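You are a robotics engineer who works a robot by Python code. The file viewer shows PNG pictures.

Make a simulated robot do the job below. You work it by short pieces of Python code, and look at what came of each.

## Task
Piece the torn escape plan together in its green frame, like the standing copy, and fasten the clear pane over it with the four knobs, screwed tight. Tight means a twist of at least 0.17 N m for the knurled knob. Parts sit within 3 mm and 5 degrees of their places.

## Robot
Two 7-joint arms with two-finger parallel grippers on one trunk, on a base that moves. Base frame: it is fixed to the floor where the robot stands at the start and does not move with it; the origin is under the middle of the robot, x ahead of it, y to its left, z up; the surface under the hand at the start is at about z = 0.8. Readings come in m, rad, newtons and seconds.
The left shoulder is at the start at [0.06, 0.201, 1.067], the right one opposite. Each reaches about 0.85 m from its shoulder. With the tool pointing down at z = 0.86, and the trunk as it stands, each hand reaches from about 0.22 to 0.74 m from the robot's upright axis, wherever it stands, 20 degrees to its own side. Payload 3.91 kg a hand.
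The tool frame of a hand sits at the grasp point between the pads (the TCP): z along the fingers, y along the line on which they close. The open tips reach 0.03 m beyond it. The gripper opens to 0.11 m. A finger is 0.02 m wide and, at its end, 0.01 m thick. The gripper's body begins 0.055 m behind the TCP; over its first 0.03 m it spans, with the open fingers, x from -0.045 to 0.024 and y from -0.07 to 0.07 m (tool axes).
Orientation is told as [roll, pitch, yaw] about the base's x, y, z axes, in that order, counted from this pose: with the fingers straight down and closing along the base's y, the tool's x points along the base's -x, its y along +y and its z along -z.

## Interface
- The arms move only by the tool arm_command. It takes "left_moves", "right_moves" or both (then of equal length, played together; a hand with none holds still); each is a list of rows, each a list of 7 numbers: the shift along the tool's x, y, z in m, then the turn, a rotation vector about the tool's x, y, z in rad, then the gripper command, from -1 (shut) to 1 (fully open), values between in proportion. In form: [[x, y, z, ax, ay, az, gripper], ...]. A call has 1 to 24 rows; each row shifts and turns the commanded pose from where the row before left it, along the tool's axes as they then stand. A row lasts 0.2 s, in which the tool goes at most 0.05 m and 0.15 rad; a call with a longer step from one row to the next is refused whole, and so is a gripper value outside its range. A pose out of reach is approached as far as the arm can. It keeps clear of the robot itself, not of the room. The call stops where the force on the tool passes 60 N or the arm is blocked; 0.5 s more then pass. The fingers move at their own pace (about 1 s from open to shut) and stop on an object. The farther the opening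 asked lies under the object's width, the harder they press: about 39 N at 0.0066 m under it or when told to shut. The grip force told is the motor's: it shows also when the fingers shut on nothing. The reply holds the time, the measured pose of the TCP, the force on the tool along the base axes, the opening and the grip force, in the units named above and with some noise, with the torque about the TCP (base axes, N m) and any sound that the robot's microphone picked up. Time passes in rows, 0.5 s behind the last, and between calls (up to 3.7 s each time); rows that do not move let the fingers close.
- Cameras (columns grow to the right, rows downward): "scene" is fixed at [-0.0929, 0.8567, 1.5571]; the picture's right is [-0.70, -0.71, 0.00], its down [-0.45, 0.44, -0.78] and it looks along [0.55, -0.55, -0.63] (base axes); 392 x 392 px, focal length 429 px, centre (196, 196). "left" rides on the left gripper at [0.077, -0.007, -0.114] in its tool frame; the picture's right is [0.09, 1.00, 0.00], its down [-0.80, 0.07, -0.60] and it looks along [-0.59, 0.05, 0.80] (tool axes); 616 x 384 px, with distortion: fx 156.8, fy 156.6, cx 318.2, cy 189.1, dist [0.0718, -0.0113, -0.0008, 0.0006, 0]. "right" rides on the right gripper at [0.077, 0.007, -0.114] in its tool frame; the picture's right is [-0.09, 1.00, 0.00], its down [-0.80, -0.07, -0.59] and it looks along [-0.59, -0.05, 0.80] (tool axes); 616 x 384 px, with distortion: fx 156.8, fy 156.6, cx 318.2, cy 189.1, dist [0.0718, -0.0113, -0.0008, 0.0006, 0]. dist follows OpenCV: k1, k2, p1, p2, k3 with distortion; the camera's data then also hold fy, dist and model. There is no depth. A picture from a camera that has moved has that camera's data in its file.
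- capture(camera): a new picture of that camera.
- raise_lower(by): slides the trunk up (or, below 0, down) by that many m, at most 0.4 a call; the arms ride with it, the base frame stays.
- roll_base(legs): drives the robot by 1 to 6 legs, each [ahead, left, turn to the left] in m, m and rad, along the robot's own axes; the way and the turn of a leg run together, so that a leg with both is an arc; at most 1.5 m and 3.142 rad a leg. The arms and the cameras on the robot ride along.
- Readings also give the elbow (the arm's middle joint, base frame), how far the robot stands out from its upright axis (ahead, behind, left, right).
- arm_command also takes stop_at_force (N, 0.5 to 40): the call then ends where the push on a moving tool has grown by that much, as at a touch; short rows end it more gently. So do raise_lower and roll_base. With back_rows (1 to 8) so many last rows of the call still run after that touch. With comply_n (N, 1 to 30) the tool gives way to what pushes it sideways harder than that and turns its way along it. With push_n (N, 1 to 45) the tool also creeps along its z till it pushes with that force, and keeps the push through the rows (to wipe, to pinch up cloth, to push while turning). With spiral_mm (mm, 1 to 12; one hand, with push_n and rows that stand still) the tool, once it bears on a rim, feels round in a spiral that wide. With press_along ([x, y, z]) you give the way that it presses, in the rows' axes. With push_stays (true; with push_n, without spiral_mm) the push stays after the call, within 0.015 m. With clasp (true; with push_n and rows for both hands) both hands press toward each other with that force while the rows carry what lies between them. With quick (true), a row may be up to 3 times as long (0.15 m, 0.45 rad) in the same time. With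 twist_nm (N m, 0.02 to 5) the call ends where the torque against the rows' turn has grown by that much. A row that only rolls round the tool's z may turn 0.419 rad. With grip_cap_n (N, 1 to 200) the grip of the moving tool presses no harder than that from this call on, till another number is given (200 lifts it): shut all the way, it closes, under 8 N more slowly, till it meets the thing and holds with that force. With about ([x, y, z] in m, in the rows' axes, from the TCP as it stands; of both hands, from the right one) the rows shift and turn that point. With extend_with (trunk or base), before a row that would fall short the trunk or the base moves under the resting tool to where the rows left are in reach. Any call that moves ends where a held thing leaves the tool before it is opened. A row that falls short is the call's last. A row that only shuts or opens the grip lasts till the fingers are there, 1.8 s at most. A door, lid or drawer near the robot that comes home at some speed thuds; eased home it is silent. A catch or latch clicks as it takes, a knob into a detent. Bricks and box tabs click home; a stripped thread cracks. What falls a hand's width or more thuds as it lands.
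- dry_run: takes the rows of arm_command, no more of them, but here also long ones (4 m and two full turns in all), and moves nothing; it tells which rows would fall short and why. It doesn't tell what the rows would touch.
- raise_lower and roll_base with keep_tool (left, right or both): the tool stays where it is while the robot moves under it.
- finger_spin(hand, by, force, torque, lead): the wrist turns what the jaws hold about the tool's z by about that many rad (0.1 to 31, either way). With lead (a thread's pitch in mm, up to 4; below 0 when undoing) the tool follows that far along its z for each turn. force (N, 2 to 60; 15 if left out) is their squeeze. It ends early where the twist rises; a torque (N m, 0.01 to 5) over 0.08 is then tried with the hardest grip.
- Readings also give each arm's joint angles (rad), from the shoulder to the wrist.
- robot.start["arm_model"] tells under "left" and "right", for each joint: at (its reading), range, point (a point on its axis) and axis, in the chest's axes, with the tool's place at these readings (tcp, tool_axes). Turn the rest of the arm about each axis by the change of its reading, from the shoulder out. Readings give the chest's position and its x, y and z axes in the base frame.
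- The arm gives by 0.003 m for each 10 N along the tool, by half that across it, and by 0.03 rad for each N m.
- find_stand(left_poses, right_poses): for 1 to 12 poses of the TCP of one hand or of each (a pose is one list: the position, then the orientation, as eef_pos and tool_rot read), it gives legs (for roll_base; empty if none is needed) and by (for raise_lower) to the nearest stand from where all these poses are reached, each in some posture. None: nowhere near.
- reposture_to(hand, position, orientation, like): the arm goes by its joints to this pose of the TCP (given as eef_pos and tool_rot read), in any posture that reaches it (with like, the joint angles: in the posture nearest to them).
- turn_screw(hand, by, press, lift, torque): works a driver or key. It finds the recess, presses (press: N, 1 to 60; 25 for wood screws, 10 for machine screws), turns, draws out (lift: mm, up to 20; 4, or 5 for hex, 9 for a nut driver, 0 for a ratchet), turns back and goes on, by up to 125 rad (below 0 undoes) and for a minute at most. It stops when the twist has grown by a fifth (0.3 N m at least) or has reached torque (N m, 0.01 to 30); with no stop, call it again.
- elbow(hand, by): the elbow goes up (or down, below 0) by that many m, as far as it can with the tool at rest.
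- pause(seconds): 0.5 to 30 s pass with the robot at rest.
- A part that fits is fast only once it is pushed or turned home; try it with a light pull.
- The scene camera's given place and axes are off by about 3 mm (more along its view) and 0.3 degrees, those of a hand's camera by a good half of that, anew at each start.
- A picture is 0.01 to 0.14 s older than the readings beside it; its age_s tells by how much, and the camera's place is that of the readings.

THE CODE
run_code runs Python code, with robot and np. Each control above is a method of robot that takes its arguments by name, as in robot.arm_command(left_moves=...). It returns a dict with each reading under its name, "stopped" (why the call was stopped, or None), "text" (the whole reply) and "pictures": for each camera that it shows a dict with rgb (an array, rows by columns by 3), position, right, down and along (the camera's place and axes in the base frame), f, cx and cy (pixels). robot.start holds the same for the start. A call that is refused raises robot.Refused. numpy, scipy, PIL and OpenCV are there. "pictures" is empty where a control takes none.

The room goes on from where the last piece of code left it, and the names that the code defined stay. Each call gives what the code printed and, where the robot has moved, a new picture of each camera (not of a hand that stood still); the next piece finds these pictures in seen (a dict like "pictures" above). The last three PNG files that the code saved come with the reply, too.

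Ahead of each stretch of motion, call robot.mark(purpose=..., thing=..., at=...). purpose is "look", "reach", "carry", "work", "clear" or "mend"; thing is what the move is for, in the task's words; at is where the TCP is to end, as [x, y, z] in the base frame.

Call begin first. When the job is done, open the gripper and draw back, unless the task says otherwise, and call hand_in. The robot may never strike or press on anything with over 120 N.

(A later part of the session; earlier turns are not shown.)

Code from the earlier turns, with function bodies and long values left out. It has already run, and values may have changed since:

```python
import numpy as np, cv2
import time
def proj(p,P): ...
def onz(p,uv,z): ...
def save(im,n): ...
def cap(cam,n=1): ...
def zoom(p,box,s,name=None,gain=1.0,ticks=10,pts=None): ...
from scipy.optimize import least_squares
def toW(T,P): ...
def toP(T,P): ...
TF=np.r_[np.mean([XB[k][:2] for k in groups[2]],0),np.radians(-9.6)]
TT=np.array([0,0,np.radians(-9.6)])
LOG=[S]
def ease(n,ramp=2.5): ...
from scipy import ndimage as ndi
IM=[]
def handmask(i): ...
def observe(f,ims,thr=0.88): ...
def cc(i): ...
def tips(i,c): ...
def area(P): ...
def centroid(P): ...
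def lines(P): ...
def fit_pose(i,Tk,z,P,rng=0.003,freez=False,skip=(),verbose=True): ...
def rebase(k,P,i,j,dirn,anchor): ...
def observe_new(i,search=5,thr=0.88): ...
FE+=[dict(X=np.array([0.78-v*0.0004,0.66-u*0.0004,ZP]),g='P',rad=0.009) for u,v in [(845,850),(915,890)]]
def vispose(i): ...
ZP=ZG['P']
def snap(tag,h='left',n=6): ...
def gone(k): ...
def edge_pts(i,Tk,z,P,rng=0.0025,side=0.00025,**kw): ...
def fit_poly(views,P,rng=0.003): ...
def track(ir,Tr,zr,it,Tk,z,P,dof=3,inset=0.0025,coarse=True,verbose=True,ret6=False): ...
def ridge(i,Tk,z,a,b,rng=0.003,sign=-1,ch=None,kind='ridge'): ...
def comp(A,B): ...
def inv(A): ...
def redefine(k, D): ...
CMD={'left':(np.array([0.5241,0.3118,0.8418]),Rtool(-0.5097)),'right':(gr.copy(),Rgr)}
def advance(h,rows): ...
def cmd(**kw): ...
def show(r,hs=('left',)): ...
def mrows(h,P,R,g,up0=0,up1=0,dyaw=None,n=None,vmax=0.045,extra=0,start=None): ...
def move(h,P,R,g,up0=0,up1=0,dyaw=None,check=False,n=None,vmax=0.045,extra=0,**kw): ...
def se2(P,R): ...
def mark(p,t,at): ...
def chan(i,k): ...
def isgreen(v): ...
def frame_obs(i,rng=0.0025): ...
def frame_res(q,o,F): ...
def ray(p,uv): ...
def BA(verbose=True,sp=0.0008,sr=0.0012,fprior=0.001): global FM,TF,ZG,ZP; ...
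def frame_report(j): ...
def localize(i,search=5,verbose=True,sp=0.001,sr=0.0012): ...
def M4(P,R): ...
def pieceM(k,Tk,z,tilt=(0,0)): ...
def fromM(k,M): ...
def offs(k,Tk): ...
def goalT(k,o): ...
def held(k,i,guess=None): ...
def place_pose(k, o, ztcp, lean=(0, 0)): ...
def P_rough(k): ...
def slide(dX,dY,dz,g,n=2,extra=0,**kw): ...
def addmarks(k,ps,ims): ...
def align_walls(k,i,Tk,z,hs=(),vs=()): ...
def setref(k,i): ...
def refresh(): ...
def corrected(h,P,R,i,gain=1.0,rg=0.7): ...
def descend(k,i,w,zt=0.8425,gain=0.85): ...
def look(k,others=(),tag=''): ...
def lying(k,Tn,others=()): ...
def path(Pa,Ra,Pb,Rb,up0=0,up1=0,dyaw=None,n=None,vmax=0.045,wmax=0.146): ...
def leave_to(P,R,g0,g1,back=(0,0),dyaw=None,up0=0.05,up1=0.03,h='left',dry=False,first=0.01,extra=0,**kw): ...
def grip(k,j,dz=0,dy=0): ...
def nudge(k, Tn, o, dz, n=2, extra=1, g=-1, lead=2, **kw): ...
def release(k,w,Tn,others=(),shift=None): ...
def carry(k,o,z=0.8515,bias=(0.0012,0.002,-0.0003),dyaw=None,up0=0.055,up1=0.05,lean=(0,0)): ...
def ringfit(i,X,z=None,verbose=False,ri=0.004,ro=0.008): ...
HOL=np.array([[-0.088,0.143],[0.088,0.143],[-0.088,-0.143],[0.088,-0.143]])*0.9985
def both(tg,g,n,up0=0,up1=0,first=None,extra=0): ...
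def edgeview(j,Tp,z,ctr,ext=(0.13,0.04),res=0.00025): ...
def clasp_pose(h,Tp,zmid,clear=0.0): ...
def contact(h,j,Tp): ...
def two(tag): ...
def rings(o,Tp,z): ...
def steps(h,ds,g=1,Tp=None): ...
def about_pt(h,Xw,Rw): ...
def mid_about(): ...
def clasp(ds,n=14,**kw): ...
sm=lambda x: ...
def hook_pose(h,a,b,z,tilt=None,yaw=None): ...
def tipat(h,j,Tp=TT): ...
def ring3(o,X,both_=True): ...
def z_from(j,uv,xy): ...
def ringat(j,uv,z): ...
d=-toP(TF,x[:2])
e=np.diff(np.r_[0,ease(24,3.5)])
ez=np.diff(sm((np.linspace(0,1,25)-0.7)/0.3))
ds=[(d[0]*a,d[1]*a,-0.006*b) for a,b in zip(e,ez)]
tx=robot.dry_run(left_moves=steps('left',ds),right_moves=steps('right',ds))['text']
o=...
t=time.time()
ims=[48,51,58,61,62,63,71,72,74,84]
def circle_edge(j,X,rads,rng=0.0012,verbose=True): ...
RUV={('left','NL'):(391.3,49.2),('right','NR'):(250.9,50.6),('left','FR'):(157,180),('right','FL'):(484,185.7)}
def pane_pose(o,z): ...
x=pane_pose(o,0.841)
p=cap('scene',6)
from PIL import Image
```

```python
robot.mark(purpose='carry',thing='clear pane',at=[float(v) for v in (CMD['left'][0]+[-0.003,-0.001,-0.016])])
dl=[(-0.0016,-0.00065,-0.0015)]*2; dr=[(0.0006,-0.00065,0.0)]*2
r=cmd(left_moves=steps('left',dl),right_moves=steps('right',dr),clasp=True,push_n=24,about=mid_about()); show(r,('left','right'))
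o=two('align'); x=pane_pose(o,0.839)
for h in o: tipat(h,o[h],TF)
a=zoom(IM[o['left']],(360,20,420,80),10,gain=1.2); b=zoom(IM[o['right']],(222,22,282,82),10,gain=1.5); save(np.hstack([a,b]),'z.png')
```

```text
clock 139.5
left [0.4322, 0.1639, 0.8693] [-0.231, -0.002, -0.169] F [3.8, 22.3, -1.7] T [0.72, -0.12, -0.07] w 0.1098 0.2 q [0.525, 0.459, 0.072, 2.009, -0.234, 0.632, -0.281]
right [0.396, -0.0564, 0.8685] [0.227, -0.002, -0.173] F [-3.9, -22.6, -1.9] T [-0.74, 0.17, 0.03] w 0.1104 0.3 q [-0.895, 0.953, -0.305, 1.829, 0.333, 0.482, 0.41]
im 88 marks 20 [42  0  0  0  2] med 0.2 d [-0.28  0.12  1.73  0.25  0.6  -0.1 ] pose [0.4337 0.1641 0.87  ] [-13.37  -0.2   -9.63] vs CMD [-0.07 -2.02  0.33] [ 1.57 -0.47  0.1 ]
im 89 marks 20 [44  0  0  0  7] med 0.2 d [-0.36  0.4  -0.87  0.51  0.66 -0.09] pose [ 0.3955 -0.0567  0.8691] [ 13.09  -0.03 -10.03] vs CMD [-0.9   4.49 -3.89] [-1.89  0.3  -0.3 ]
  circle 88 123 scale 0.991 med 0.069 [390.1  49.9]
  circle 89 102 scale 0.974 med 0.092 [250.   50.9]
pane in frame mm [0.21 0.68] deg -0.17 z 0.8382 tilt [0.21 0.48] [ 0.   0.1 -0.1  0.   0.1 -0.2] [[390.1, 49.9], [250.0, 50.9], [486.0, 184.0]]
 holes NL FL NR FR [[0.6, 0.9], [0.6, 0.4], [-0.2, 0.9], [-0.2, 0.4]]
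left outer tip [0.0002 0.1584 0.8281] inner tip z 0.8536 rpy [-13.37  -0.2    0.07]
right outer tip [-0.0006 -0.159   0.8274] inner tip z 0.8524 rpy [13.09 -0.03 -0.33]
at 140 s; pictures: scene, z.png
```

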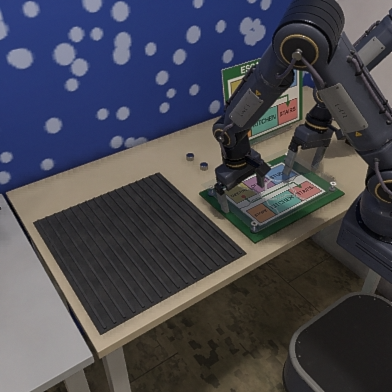

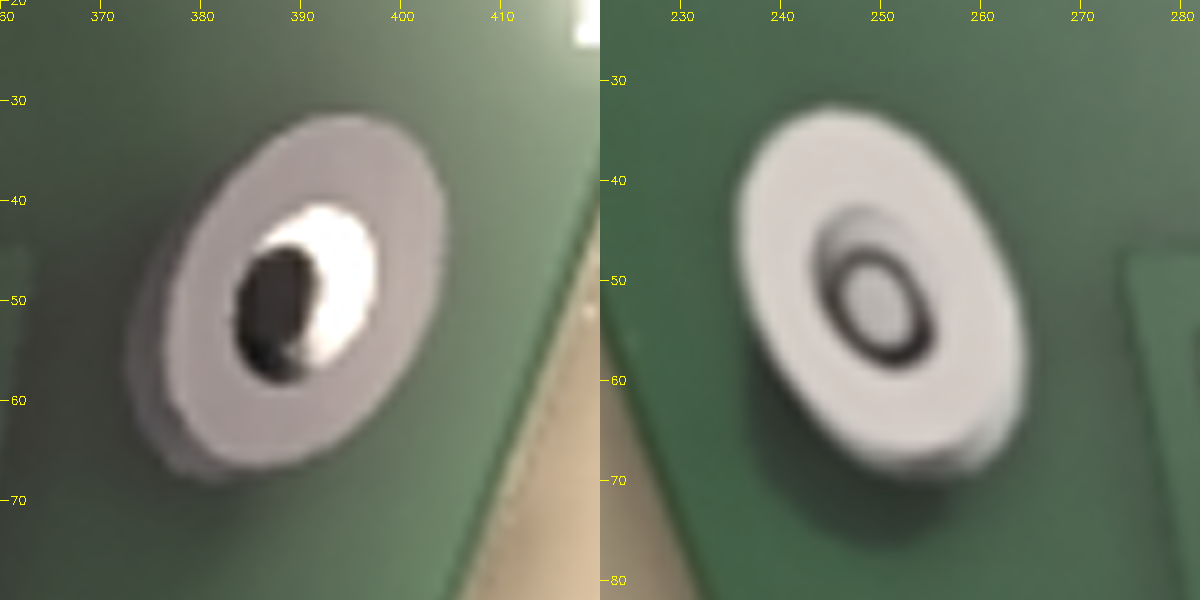

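```python
dl=[(-0.0003,-0.0005,-0.0022),(0,0,-0.0024),(0,0,-0.002),(0,0,-0.002)]; dr=[(0,-0.0005,-0.0014),(0,0,-0.002),(0,0,-0.002),(0,0,-0.002)]
r=cmd(left_moves=steps('left',dl),right_moves=steps('right',dr),clasp=True,push_n=22,about=mid_about()); show(r,('left','right'))
o=two('lower1')
for h in o: tipat(h,o[h],TF)
x=pane_pose(o,0.830)
a=zoom(IM[o['left']],(360,20,420,80),10,gain=1.2); b=zoom(IM[o['right']],(222,22,282,82),10,gain=1.5)
c=zoom(IM[o['left']],(140,160,180,200),15,gain=1.2); d=zoom(IM[o['right']],(462,162,502,202),15,gain=2.5)
save(np.vstack([np.hstack([a,b]),np.hstack([c,d])]),'z.png')
```

```text
clock 140.7
left [0.4327, 0.1624, 0.8604] [-0.231, -0.002, -0.169] F [3.6, 20.7, -0.8] T [0.68, -0.13, -0.02] w 0.1098 0.2 q [0.525, 0.483, 0.065, 2.011, -0.241, 0.604, -0.279]
right [0.3955, -0.0572, 0.8616] [0.225, -0.002, -0.173] F [-4.3, -22.0, -1.6] T [-0.73, 0.18, 0.04] w 0.1104 0.0 q [-0.887, 0.969, -0.298, 1.831, 0.337, 0.464, 0.401]
im 90 marks 20 [38  0  0  0  2] med 0.24 d [ 0.14 -0.8   0.05  0.54  0.68 -0.88] pose [0.4333 0.1633 0.8606] [-13.34  -0.18  -9.62] vs CMD [-0.04 -2.33 -0.49] [ 1.6  -0.45  0.11]
im 91 marks 20 [39  0  0  0 10] med 0.3 d [-0.14  0.89  0.72 -0.8   0.49 -0.32] pose [ 0.3952 -0.0573  0.862 ] [13.03 -0.07 -9.95] vs CMD [-1.07  4.29 -3.58] [-1.96  0.26 -0.22]
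left outer tip [-0.      0.1576  0.8187] inner tip z 0.8441 rpy [-13.34  -0.18   0.08]
right outer tip [-0.0006 -0.1597  0.8204] inner tip z 0.8452 rpy [13.03 -0.07 -0.25]
  circle 90 112 scale 0.989 med 0.057 [390.1  49.9]
  circle 91 113 scale 0.984 med 0.107 [249.8  51.2]
pane in frame mm [-0.31 -1.08] deg -0.4 z 0.8254 tilt [-0.86  1.69] [-6.   2.1 -0.6 -8.3 15.4 25.1  5.2 -4.1] [[390.1, 49.9], [249.8, 51.2], [155.3, 173.4], [480.5, 184.0]]
 holes NL FL NR FR [[0.7, -0.5], [0.7, -1.7], [-1.3, -0.5], [-1.3, -1.7]]
at 141 s; pictures: scene, right, left, z.png
```

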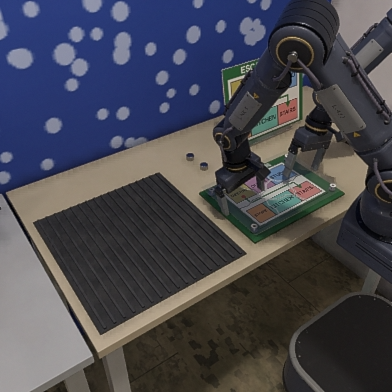

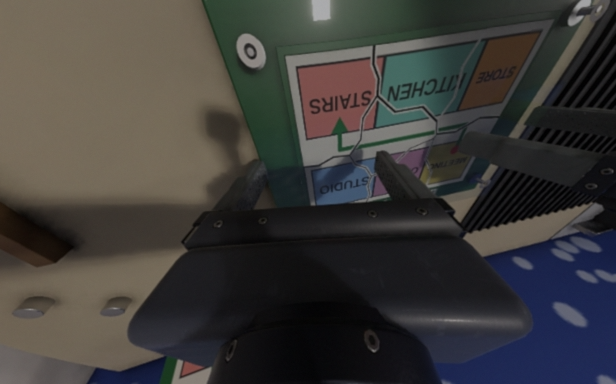

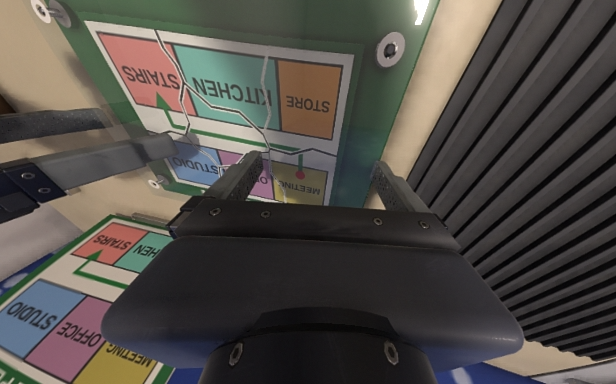

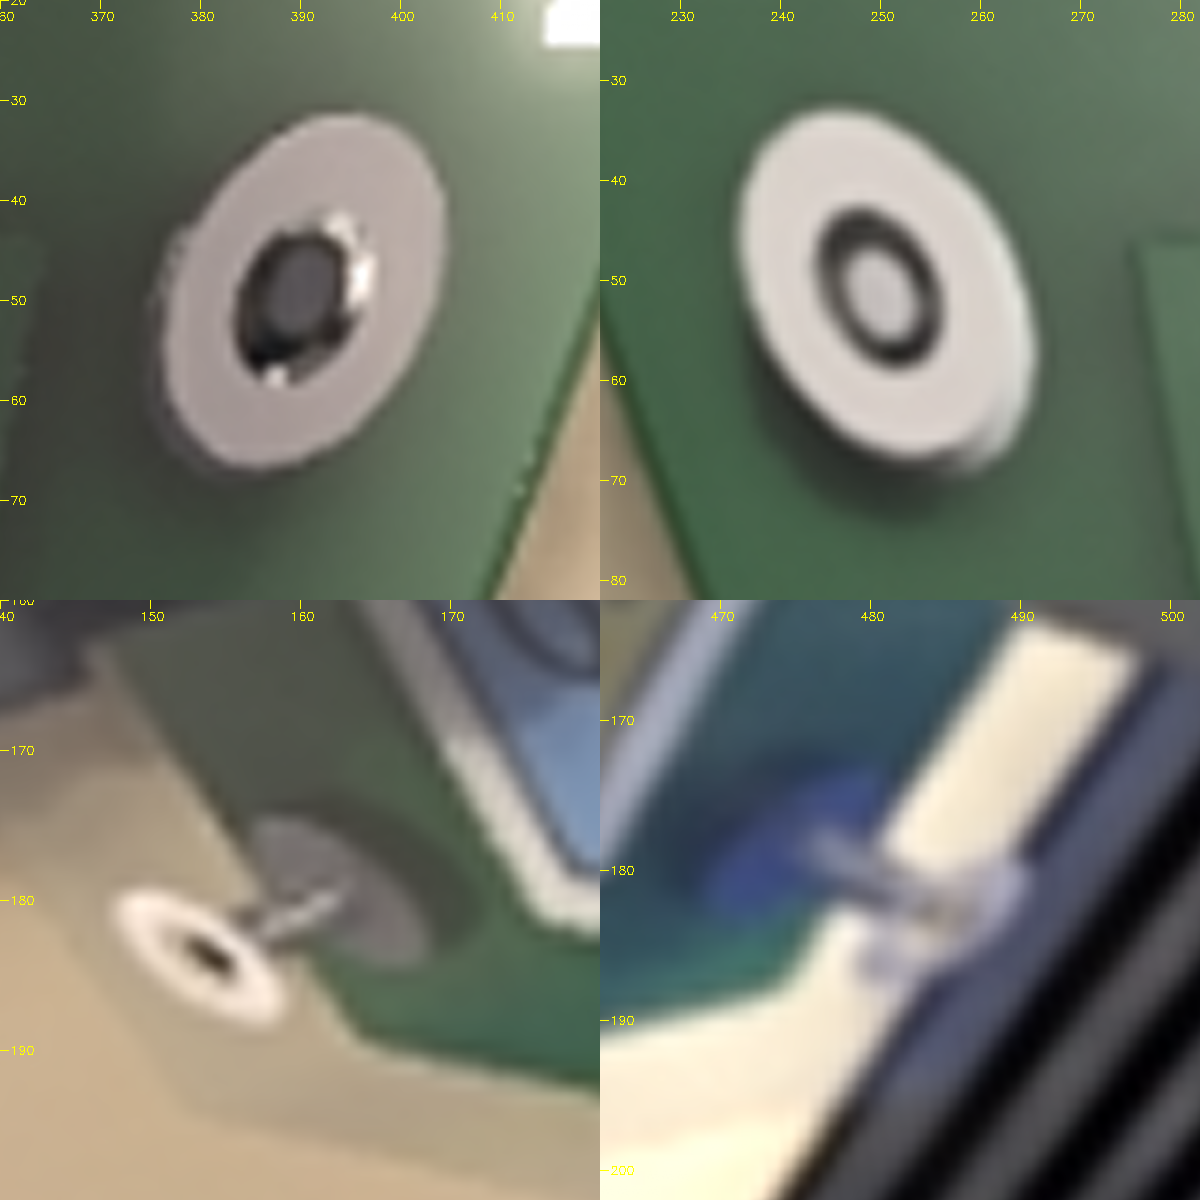

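```python
def pane_from(ob,z):
    f=lambda x:np.r_[np.concatenate([(proj(cc(j),np.r_[toW(x[:3],HOL[k]),x[3]+HOL[k]@x[4:]])-np.array(u))/s for j,k,u,s in ob]),x[4:]/0.05]
    s=least_squares(f,np.r_[TF,z,0,0],x_scale='jac'); x=s.x
    print('pane in frame mm',(toP(TF,x[:2])*1000).round(2),'deg',np.degrees(x[2]-TF[2]).round(2),'z',x[3].round(4),'tilt',np.degrees(x[4:]).round(2),s.fun[:-2].round(1))
    print(' holes',((toP(TF,toW(x[:3],HOL))-HOL)*1000).round(1).tolist(),(x[3]+HOL@x[4:]).round(4)); return x
pane_from([(90,0,(390.1,49.9),.15),(91,2,(249.8,51.2),.15),(90,3,(153.2,183.7),.3),(91,1,(484.8,183.1),.4)],0.83)
for j,k in [(90,3),(91,1),(90,0),(91,2)]:
    print(j,k,[proj(cc(j),np.r_[toW(TF,HOL[k]),z]).round(1).tolist() for z in (0.8168,0.825,0.83,0.835)])
```

```text
pane in frame mm [ 0.2  -0.23] deg -0.13 z 0.8305 tilt [-0.16  0.22] [-0.2 -0.2  0.2 -0.2  0.4  0.8 -0.6  1.3]
 holes [[0.5, -0.0], [0.5, -0.4], [-0.1, -0.0], [-0.1, -0.4]] [0.8313 0.8308 0.8302 0.8297]
90 3 [[162.7, 179.6], [157.0, 182.4], [153.4, 184.2], [149.6, 186.0]]
91 1 [[475.1, 178.5], [480.8, 181.2], [484.4, 183.0], [488.2, 184.8]]
90 0 [[387.9, 51.1], [389.3, 49.8], [390.2, 48.9], [391.2, 48.0]]
91 2 [[251.9, 53.3], [250.8, 52.2], [250.0, 51.4], [249.1, 50.6]]
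at 141 s; pictures: none, as the robot has not moved
```

```python
dl=[(0,0,-0.0014),(0,0,-0.0014),(0,0,-0.001)]; dr=[(0,0,-0.002),(0,0,-0.002),(0,0,-0.0014)]
r=cmd(left_moves=steps('left',dl),right_moves=steps('right',dr),clasp=True,push_n=18,about=mid_about()); show(r,('left','right'))
if not r['stopped'] and max(r['left_contact_force'][2],r['right_contact_force'][2])<6:
    robot.mark(purpose='clear',thing='clear pane',at=[float(v) for v in (CMD['left'][0]+[0.002,0.012,0.002])])
    ys=[0.0015,0.001,0.0007,0.0007,0.0007,0.0007,0.001,0.002,0.003,0.003]; zs=[0]*8+[0.001,0.002]
    r=cmd(left_moves=steps('left',[(0,y,z) for y,z in zip(ys,zs)]),right_moves=steps('right',[(0,-y,z) for y,z in zip(ys,zs)])); show(r,('left','right'))
o=two('released')
for h in o: tipat(h,o[h],TF)
ims=[]
for h,k,w,g in [('left',0,30,1.2),('right',2,30,1.5),('left',3,15,1.2),('right',1,15,2.5)]:
    j=o[h]; pts=np.array([proj(cc(j),np.r_[toW(TF,HOL[k]),z]) for z in (0.8168,0.821,0.83)]); u,v=pts[1].round().astype(int)
    ims.append(zoom(IM[j],(u-w,v-w,u+w,v+w),300/w,gain=g,pts=pts))
save(np.vstack([np.hstack(ims[:2]),np.hstack(ims[2:])]),'z.png')
```

```text
clock 141.8
left [0.4337, 0.1629, 0.8568] [-0.237, -0.003, -0.17] F [2.0, 17.2, -1.3] T [0.57, -0.12, -0.01] w 0.1098 0.0 q [0.534, 0.496, 0.066, 2.009, -0.236, 0.597, -0.29]
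right [0.3961, -0.0574, 0.8562] [0.231, -0.001, -0.17] F [-3.2, -17.2, -1.6] T [-0.61, 0.16, 0.04] w 0.1104 0.6 q [-0.871, 0.979, -0.286, 1.833, 0.34, 0.445, 0.389]
clock 144.9
left [0.432, 0.1695, 0.8595] [-0.261, 0.004, -0.173] F [0.2, 0.1, -0.5] T [0.02, -0.04, -0.02] w 0.1097 0.0 q [0.574, 0.49, 0.089, 1.986, -0.208, 0.635, -0.34]
right [0.3957, -0.0665, 0.8601] [0.258, -0.007, -0.171] F [-0.7, -0.3, 0.1] T [-0.01, -0.02, 0.01] w 0.1103 0.0 q [-0.827, 0.946, -0.264, 1.869, 0.342, 0.414, 0.351]
im 92 marks 20 [51  0  0  0  6] med 0.3 d [ 0.93 -0.42  0.72  0.29 -0.96  0.56] pose [0.4338 0.1698 0.8601] [-15.01   0.14  -9.87] vs CMD [-2.01 -9.99 -0.17] [ 0.01  0.14 -0.14]
im 93 marks 20 [35  0  0  0 15] med 0.24 d [ 0.45 -0.32  0.62 -1.17  0.48 -1.1 ] pose [ 0.3946 -0.067   0.86  ] [14.87 -0.4  -9.85] vs CMD [ 0.7   8.76 -3.26] [-0.2  -0.37 -0.13]
left outer tip [-0.0007  0.1628  0.8169] inner tip z 0.8454 rpy [-15.01   0.14  -0.17]
right outer tip [ 0.0007 -0.168   0.8168] inner tip z 0.8451 rpy [14.87 -0.4  -0.15]
at 145 s; pictures: scene, right, left, z.png
```

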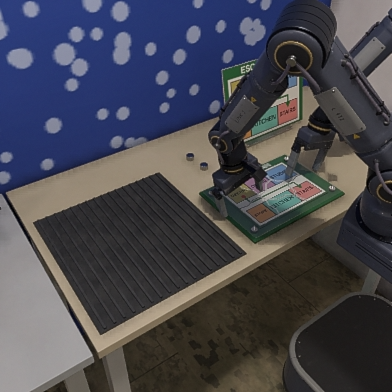

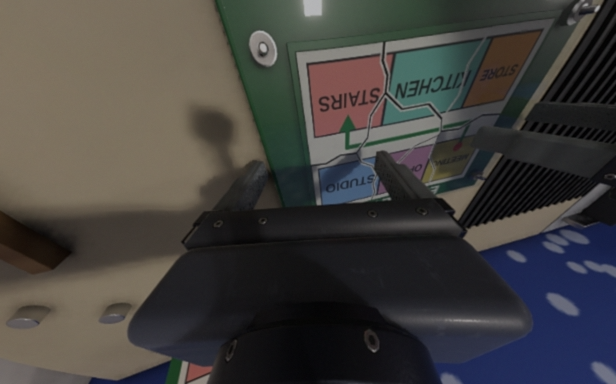

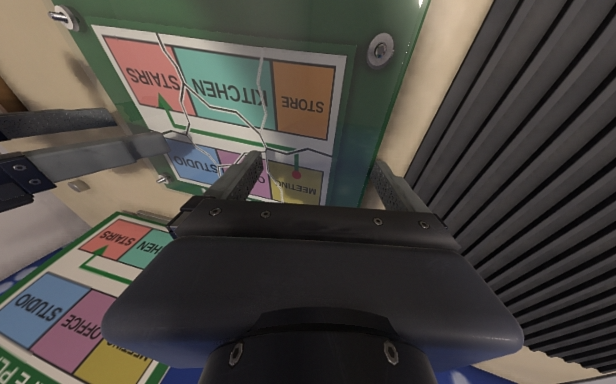

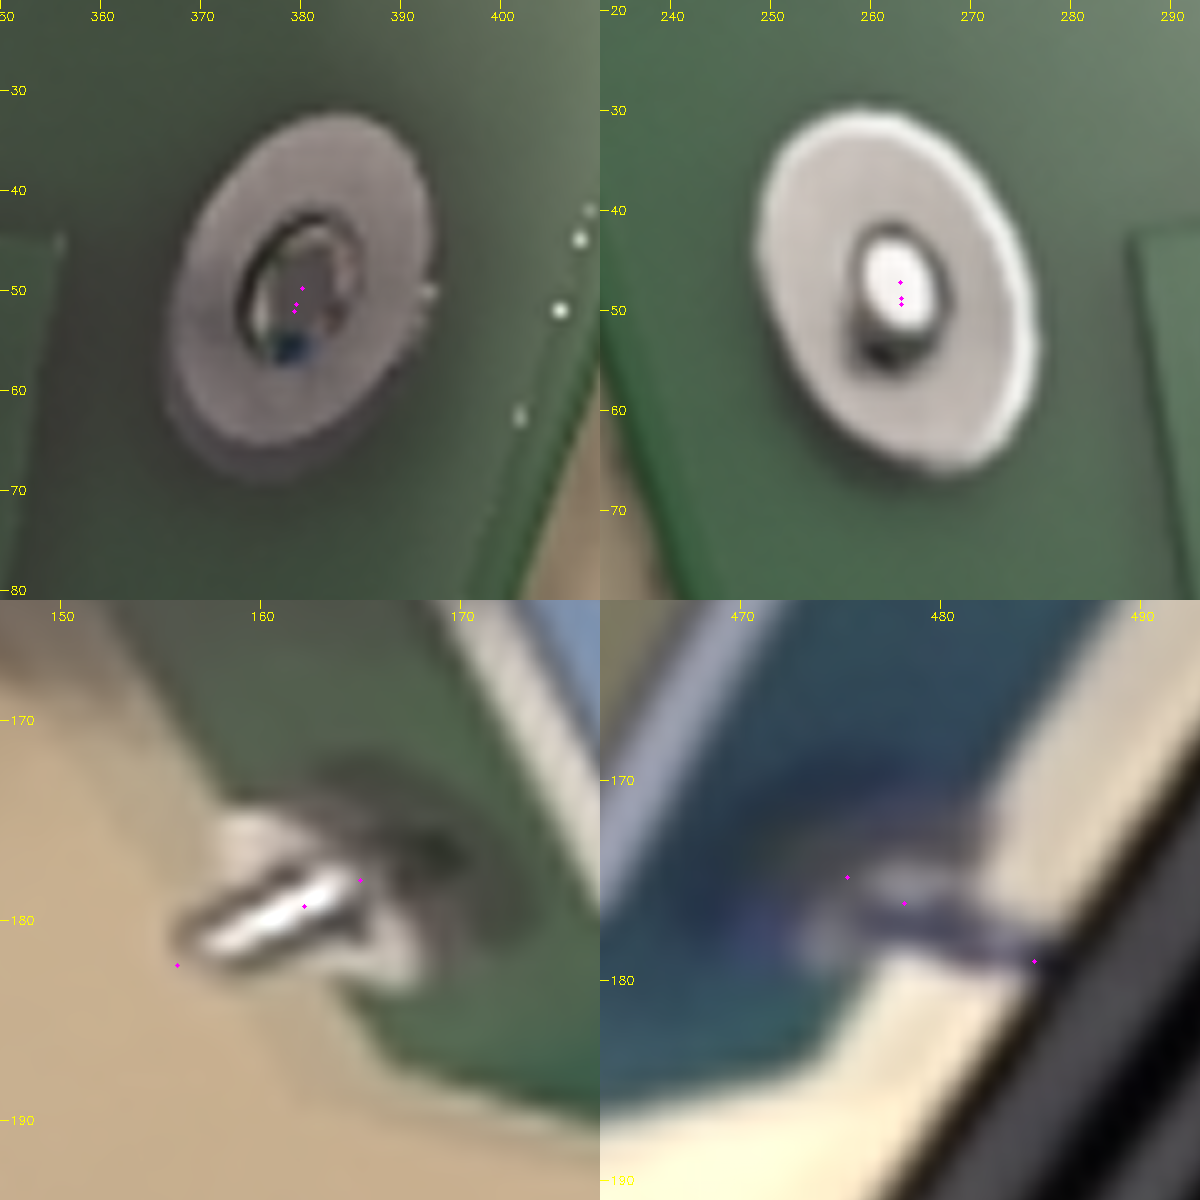

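```python
for h in o: CMD[h]=((vispose(o[h])[0]*0.7+0.3*np.array(LOG[-1][h+'_eef_pos'])),CMD[h][1])
KN={1:toW(TT,np.array([0.612,0.201])),2:toW(TT,np.array([0.678,0.207])),3:toW(TT,np.array([0.582,-0.299])),4:toW(TT,np.array([0.537,-0.355]))}
VIS={}
for k,xy in KN.items():
    X=np.r_[xy,0.808]; L=[]
    for j,im in enumerate(IM):
        c=cc(j)
        if (X-c['position'])@c['along']<0.02: continue
        u=proj(c,X); H,W=im['rgb'].shape[:2]
        if not(8<u[0]<W-8 and 8<u[1]<H-8): continue
        d=X-c['position']; ang=np.degrees(np.arccos(d@c['along']/np.linalg.norm(d)))
        if ang>66: continue
        if im['cam']!='scene' and handmask(j)[int(u[1]),int(u[0])]: continue
        L.append((j,im['cam'][0],round(float(np.linalg.norm(d)),3),u.round().astype(int).tolist()))
    VIS[k]=L; print(k,L)
```

```text
1 [(0, 's', 1.29, [203, 166]), (2, 'r', 0.566, [352, 188]), (3, 's', 1.29, [203, 166]), (4, 'l', 0.617, [167, 165]), (5, 'r', 0.528, [325, 177]), (6, 's', 1.29, [203, 166]), (8, 'r', 0.641, [473, 175]), (12, 'l', 0.257, [471, 181]), (13, 'l', 0.254, [472, 183]), (14, 'l', 0.254, [470, 184]), (15, 'l', 0.254, [470, 184]), (16, 'l', 0.25, [466, 186]), (20, 'l', 0.233, [529, 88]), (21, 'l', 0.23, [541, 92]), (22, 'l', 0.228, [536, 95]), (23, 'l', 0.228, [536, 94]), (45, 'l', 0.513, [91, 254]), (46, 'l', 0.503, [75, 269]), (47, 'l', 0.504, [77, 266]), (55, 'l', 0.269, [607, 75]), (59, 's', 1.29, [203, 166]), (60, 'r', 0.641, [474, 174]), (62, 'r', 0.525, [497, 231]), (63, 'l', 0.567, [524, 278]), (65, 'l', 0.571, [553, 299]), (67, 'l', 0.57, [560, 305]), (69, 'l', 0.573, [554, 300]), (73, 's', 1.29, [203, 166]), (74, 'l', 0.465, [525, 339]), (75, 'r', 0.747, [562, 188]), (76, 'l', 0.461, [532, 347]), (77, 'r', 0.74, [582, 195]), (78, 'l', 0.506, [581, 357]), (79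, 'r', 0.741, [578, 193]), (80, 'l', 0.506, [579, 358]), (81, 'r', 0.73, [574, 195]), (82, 'l', 0.515, [562, 336]), (83, 'r', 0.729, [575, 194]), (85, 'r', 0.646, [530, 199])]
2 [(0, 's', 1.331, [189, 157]), (3, 's', 1.331, [189, 157]), (4, 'l', 0.643, [180, 185]), (5, 'r', 0.566, [328, 192]), (6, 's', 1.331, [189, 157]), (8, 'r', 0.677, [465, 193]), (12, 'l', 0.306, [535, 182]), (13, 'l', 0.304, [537, 182]), (14, 'l', 0.303, [534, 184]), (15, 'l', 0.303, [534, 184]), (16, 'l', 0.3, [530, 186]), (45, 'l', 0.536, [128, 271]), (46, 'l', 0.527, [116, 286]), (47, 'l', 0.529, [117, 283]), (59, 's', 1.331, [189, 157]), (60, 'r', 0.676, [465, 192]), (63, 'l', 0.61, [502, 292]), (65, 'l', 0.614, [526, 312]), (67, 'l', 0.614, [531, 317]), (69, 'l', 0.616, [527, 313]), (73, 's', 1.331, [189, 157]), (75, 'r', 0.782, [544, 206]), (77, 'r', 0.775, [561, 214]), (78, 'l', 0.553, [546, 368]), (79, 'r', 0.776, [558, 212]), (80, 'l', 0.553, [544, 368]), (81, 'r', 0.766, [554, 214]), (82, 'l', 0.561, [531, 348]), (83, 'r', 0.765, [555, 213]), (85, 'r', 0.684, [514, 217])]
3 [(0, 's', 1.579, [324, 122]), (2, 'r', 0.638, [199, 170]), (3, 's', 1.579, [324, 122]), (5, 'r', 0.715, [171, 179]), (6, 's', 1.579, [324, 122]), (7, 'l', 0.761, [24, 265]), (8, 'r', 0.48, [297, 181]), (48, 'l', 0.461, [103, 255]), (49, 'l', 0.458, [101, 257]), (50, 'l', 0.456, [95, 257]), (51, 'l', 0.456, [98, 259]), (59, 's', 1.579, [324, 122]), (60, 'r', 0.479, [297, 180]), (61, 'l', 0.502, [140, 224]), (71, 'l', 0.585, [37, 210]), (72, 'r', 0.47, [119, 274]), (73, 's', 1.579, [324, 122]), (86, 'l', 0.636, [81, 184]), (87, 'r', 0.427, [120, 302]), (88, 'l', 0.635, [76, 186]), (89, 'r', 0.426, [121, 300]), (90, 'l', 0.631, [70, 188]), (91, 'r', 0.423, [118, 305]), (92, 'l', 0.64, [79, 185]), (93, 'r', 0.413, [117, 311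])]
4 [(0, 's', 1.597, [345, 123]), (2, 'r', 0.653, [171, 155]), (3, 's', 1.597, [345, 123]), (5, 'r', 0.742, [142, 168]), (6, 's', 1.597, [345, 123]), (8, 'r', 0.471, [275, 169]), (48, 'l', 0.479, [37, 236]), (49, 'l', 0.476, [33, 238]), (50, 'l', 0.474, [26, 238]), (51, 'l', 0.474, [30, 240]), (59, 's', 1.597, [345, 123]), (60, 'r', 0.471, [275, 168]), (61, 'l', 0.521, [94, 205]), (72, 'r', 0.492, [55, 265]), (73, 's', 1.597, [345, 123]), (86, 'l', 0.67, [40, 160]), (87, 'r', 0.443, [39, 304]), (88, 'l', 0.668, [35, 162]), (89, 'r', 0.443, [41, 301]), (90, 'l', 0.665, [27, 164]), (91, 'r', 0.44, [36, 306]), (92, 'l', 0.674, [40, 162]), (93, 'r', 0.428, [30, 315])]
at 145 s; pictures: none, as the robot has not moved
```

```python
def cyl(c,xy,r,z0,z1,n=48):
    a=np.linspace(0,2*np.pi,n,endpoint=False); C=np.c_[xy[0]+r*np.cos(a),xy[1]+r*np.sin(a)]
    return proj(c,np.c_[C,np.full(n,z0)]),proj(c,np.c_[C,np.full(n,z1)])
def kview(j,xy,r=0.011,z0=0.8,z1=0.815,size=400,draw=True,gain=None):
    c=cc(j); A,B=cyl(c,xy,r,z0,z1); U=np.r_[A,B]; ctr=(U.min(0)+U.max(0))/2; w=max(np.ptp(U,axis=0).max()*0.8,8); s=size/(2*w)
    box=(ctr[0]-w,ctr[1]-w,ctr[0]+w+0.01,ctr[1]+w+0.01); im=zoom(IM[j],box,s,gain=gain or (1.7 if IM[j]['cam']=='right' else 1.2),ticks=0)[:size,:size].copy()
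    if draw:
        for Q,col in ((A,(0,255,255)),(B,(255,0,0))):
            for q in ((Q[::2]-box[:2])*s): cv2.circle(im,(int(round(q[0])),int(round(q[1]))),1,col,-1)
    cv2.putText(im,str(j),(4,16),0,0.6,(255,255,0),1); return im
def sheet(ims,n,name):
    while len(ims)%n: ims.append(ims[0]*0)
    save(np.vstack([np.hstack(ims[i:i+n]) for i in range(0,len(ims),n)]),name)
sheet([kview(j,KN[1]) for j in (12,16,20,23,73,5,60,46)]+[kview(j,KN[2]) for j in (12,73,5,46)],4,'k12.png')
sheet([kview(j,KN[3]) for j in (60,72,87,93,48,61)]+[kview(j,KN[4]) for j in (60,72,87,93,48,61)],4,'k34.png')
print([(j,'d' in IM[j]) for j in (5,8,12,16,20,23,45,46,48,60,61,72,87,93)])
```

```text
[(5, True), (8, True), (12, True), (16, True), (20, True), (23, True), (45, True), (46, True), (48, True), (60, False), (61, True), (72, True), (87, True), (93, True)]
at 145 s; pictures: k12.png, k34.png
```

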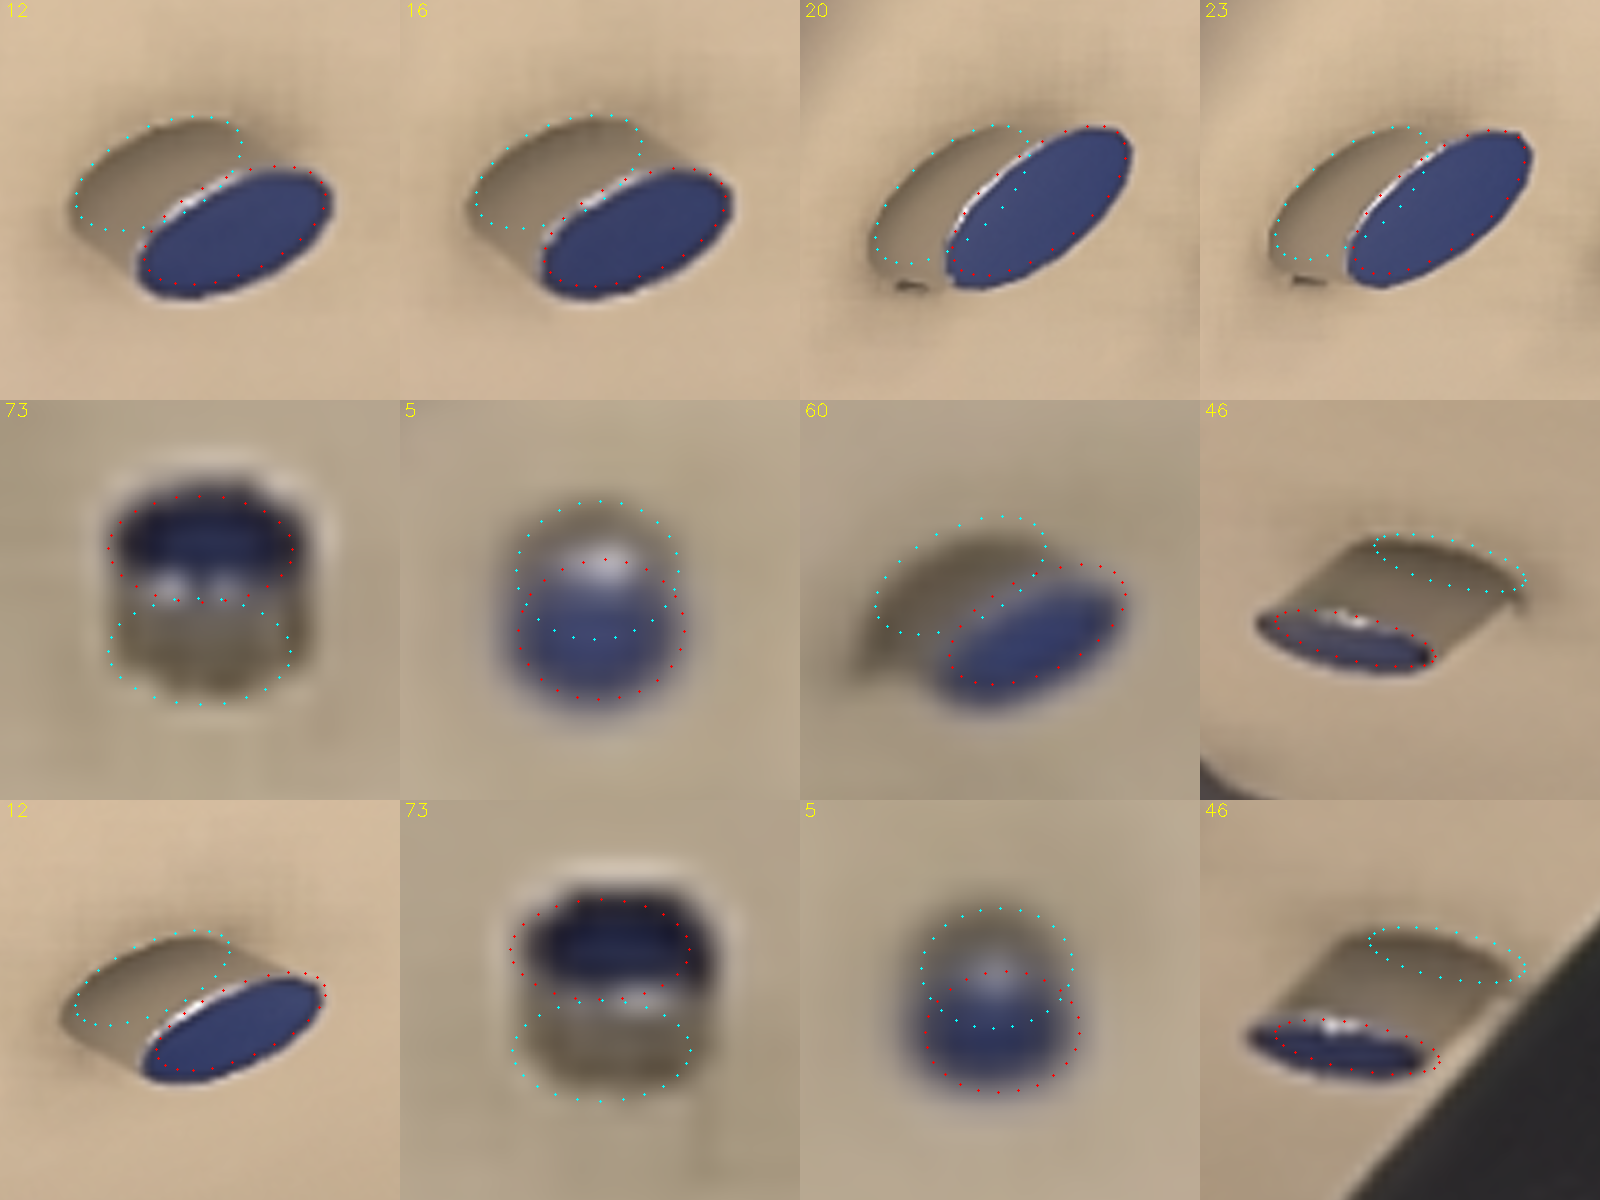

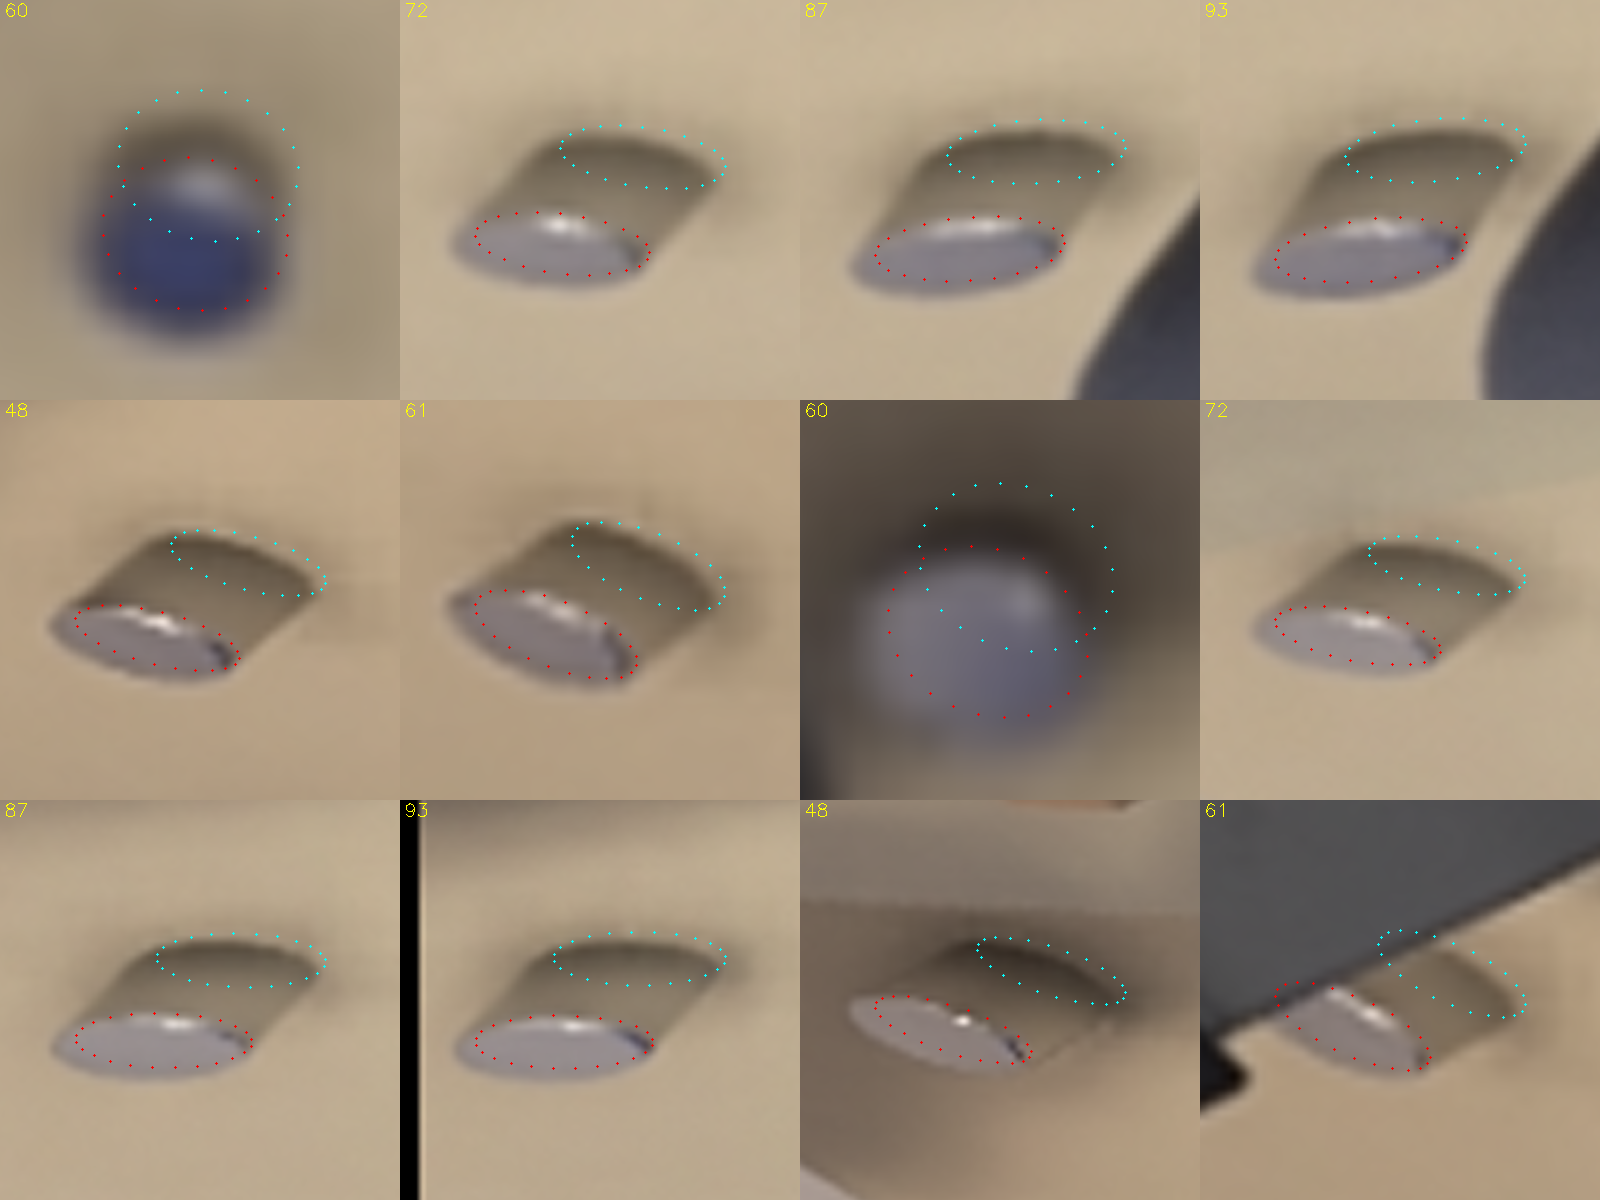

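```python
def kedges(j,xy,r,z0,z1,rng=2.0,mask=True):
    """silhouette points: far half of the top rim, near half of the bottom rim"""
    c=cc(j); d=xy-c['position'][:2]; a0=np.arctan2(d[1],d[0]); out=[]
    for top,angs in ((1,a0+np.linspace(-1.6,1.6,25)),(0,a0+np.pi+np.linspace(-1.2,1.2,17))):
        z=z1 if top else z0
        for a in angs:
            pt=lambda a:proj(c,np.r_[xy+r*np.array([np.cos(a),np.sin(a)]),z])
            u=pt(a); t=pt(a+0.01)-pt(a-0.01); n=np.array([t[1],-t[0]])/np.linalg.norm(t)
            if n@(u-proj(c,np.r_[xy,z]))<0: n=-n
            ts=np.linspace(-rng,rng,41); uv=u+ts[:,None]*n
            if uv.min()<1 or uv[:,0].max()>IM[j]['rgb'].shape[1]-2 or uv[:,1].max()>IM[j]['rgb'].shape[0]-2: continue
            if mask and handmask(j)[uv[:,1].astype(int),uv[:,0].astype(int)].any(): continue
            v=np.array([ndi.map_coordinates(chan(j,k),[uv[:,1],uv[:,0]],order=3,prefilter=False) for k in range(3)]); g=np.gradient(v[0]); k=g.argmax()
            if 1<k<39 and np.ptp(v[0])>8: out.append((j,top,a,uv[k],n))
    return out
def kres(ob,xy,r,z0,z1):
    res=[]
    for j in sorted({e[0] for e in ob}):
        E=[e for e in ob if e[0]==j]; a=np.array([e[2] for e in E]); top=np.array([e[1] for e in E]); X=np.c_[xy[0]+r*np.cos(a),xy[1]+r*np.sin(a),np.where(top,z1,z0)]
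        res.append(((proj(cc(j),X)-np.array([e[3] for e in E]))*np.array([e[4] for e in E])).sum(1)*np.where(top,1,0.5))
    return np.concatenate(res)
KV={1:(12,16,20,23,5,46,8,82),2:(12,16,5,46,8,82),3:(8,72,87,93,48,61,92),4:(72,87,93,48,61,92)}
x=np.r_[np.concatenate([KN[k]+[0.001,-0.001] for k in KN]),0.012,0.800,0.815]
for it in range(3):
    OB={k:sum([kedges(j,x[2*k-2:2*k],*x[8:],rng=2 if it==0 else 1.2) for j in KV[k]],[]) for k in KN}
    s=least_squares(lambda x:np.concatenate([kres(OB[k],x[2*k-2:2*k],*x[8:]) for k in KN]),x,loss='cauchy',f_scale=0.25,x_scale='jac'); x=s.x
    print(x.round(4),np.median(abs(s.fun)).round(3),len(s.fun))
for k in KN: KN[k]=x[2*k-2:2*k].copy(); print(k,KN[k].round(4),toP(TT,KN[k]).round(4))
KR,KZ0,KZ1=x[8:]
sheet([kview(j,KN[k],KR,KZ0,KZ1) for k,j in [(1,12),(1,20),(1,46),(1,73),(2,12),(2,46),(3,93),(3,48),(3,8),(4,93),(4,48),(4,8)]],4,'k.png')
```

```text
[ 0.6367  0.0949  0.7016  0.0894  0.5244 -0.3947  0.4706 -0.4425  0.012   0.801   0.8158] 0.111 996
[ 0.6366  0.0949  0.7016  0.0894  0.5246 -0.3946  0.4707 -0.4424  0.012   0.801   0.8159] 0.102 1073
[ 0.6366  0.0949  0.7016  0.0894  0.5246 -0.3946  0.4707 -0.4424  0.012   0.801   0.8158] 0.11 1071
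1 [0.6366 0.0949] [0.6119 0.1998]
2 [0.7016 0.0894] [0.6769 0.2051]
3 [ 0.5246 -0.3946] [ 0.5831 -0.3016]
4 [ 0.4707 -0.4424] [ 0.5379 -0.3577]
at 145 s; pictures: k.png
```

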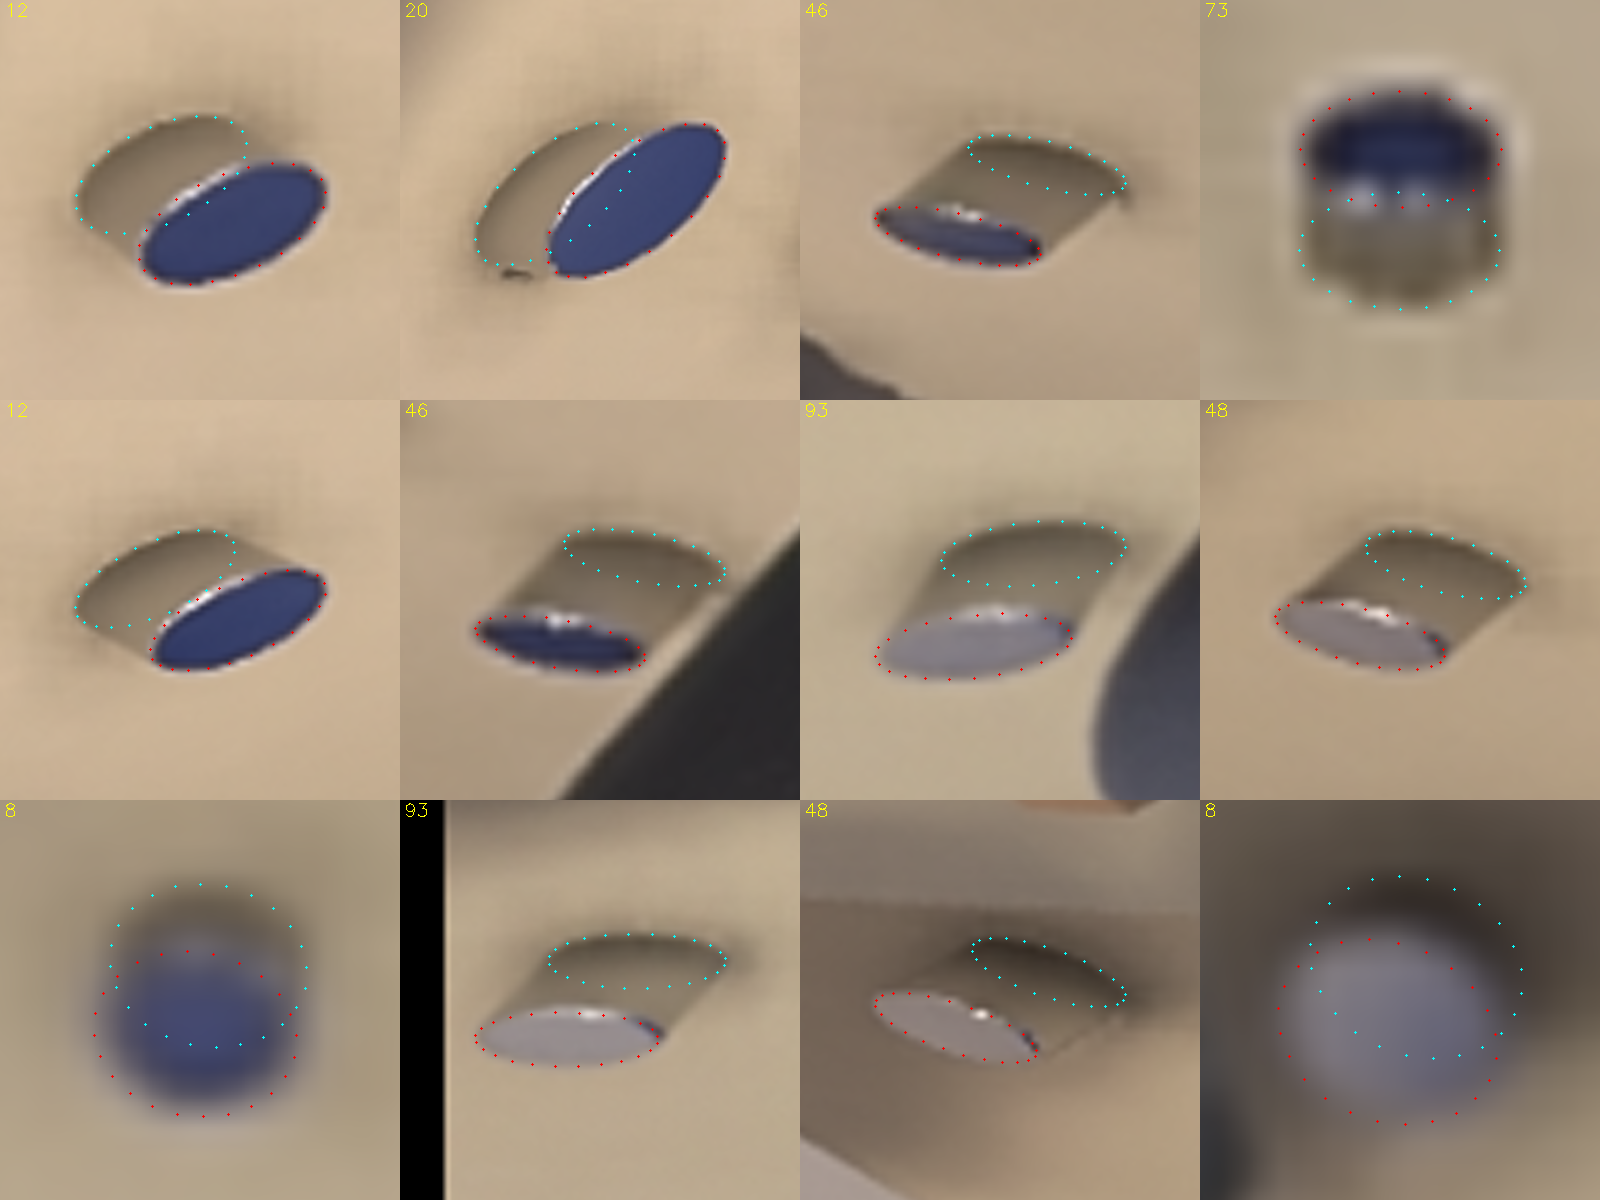

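```python
zoom(IM[8],(250,140,520,330),5,'a.png',gain=1.6,ticks=20)
zoom(IM[59],(200,20,360,170),8,'b.png',gain=1.2)
zoom(IM[61],(60,150,330,384),5,'c.png',gain=1.2,ticks=20)
```

```text
at 145 s; pictures: a.png, b.png, c.png
```

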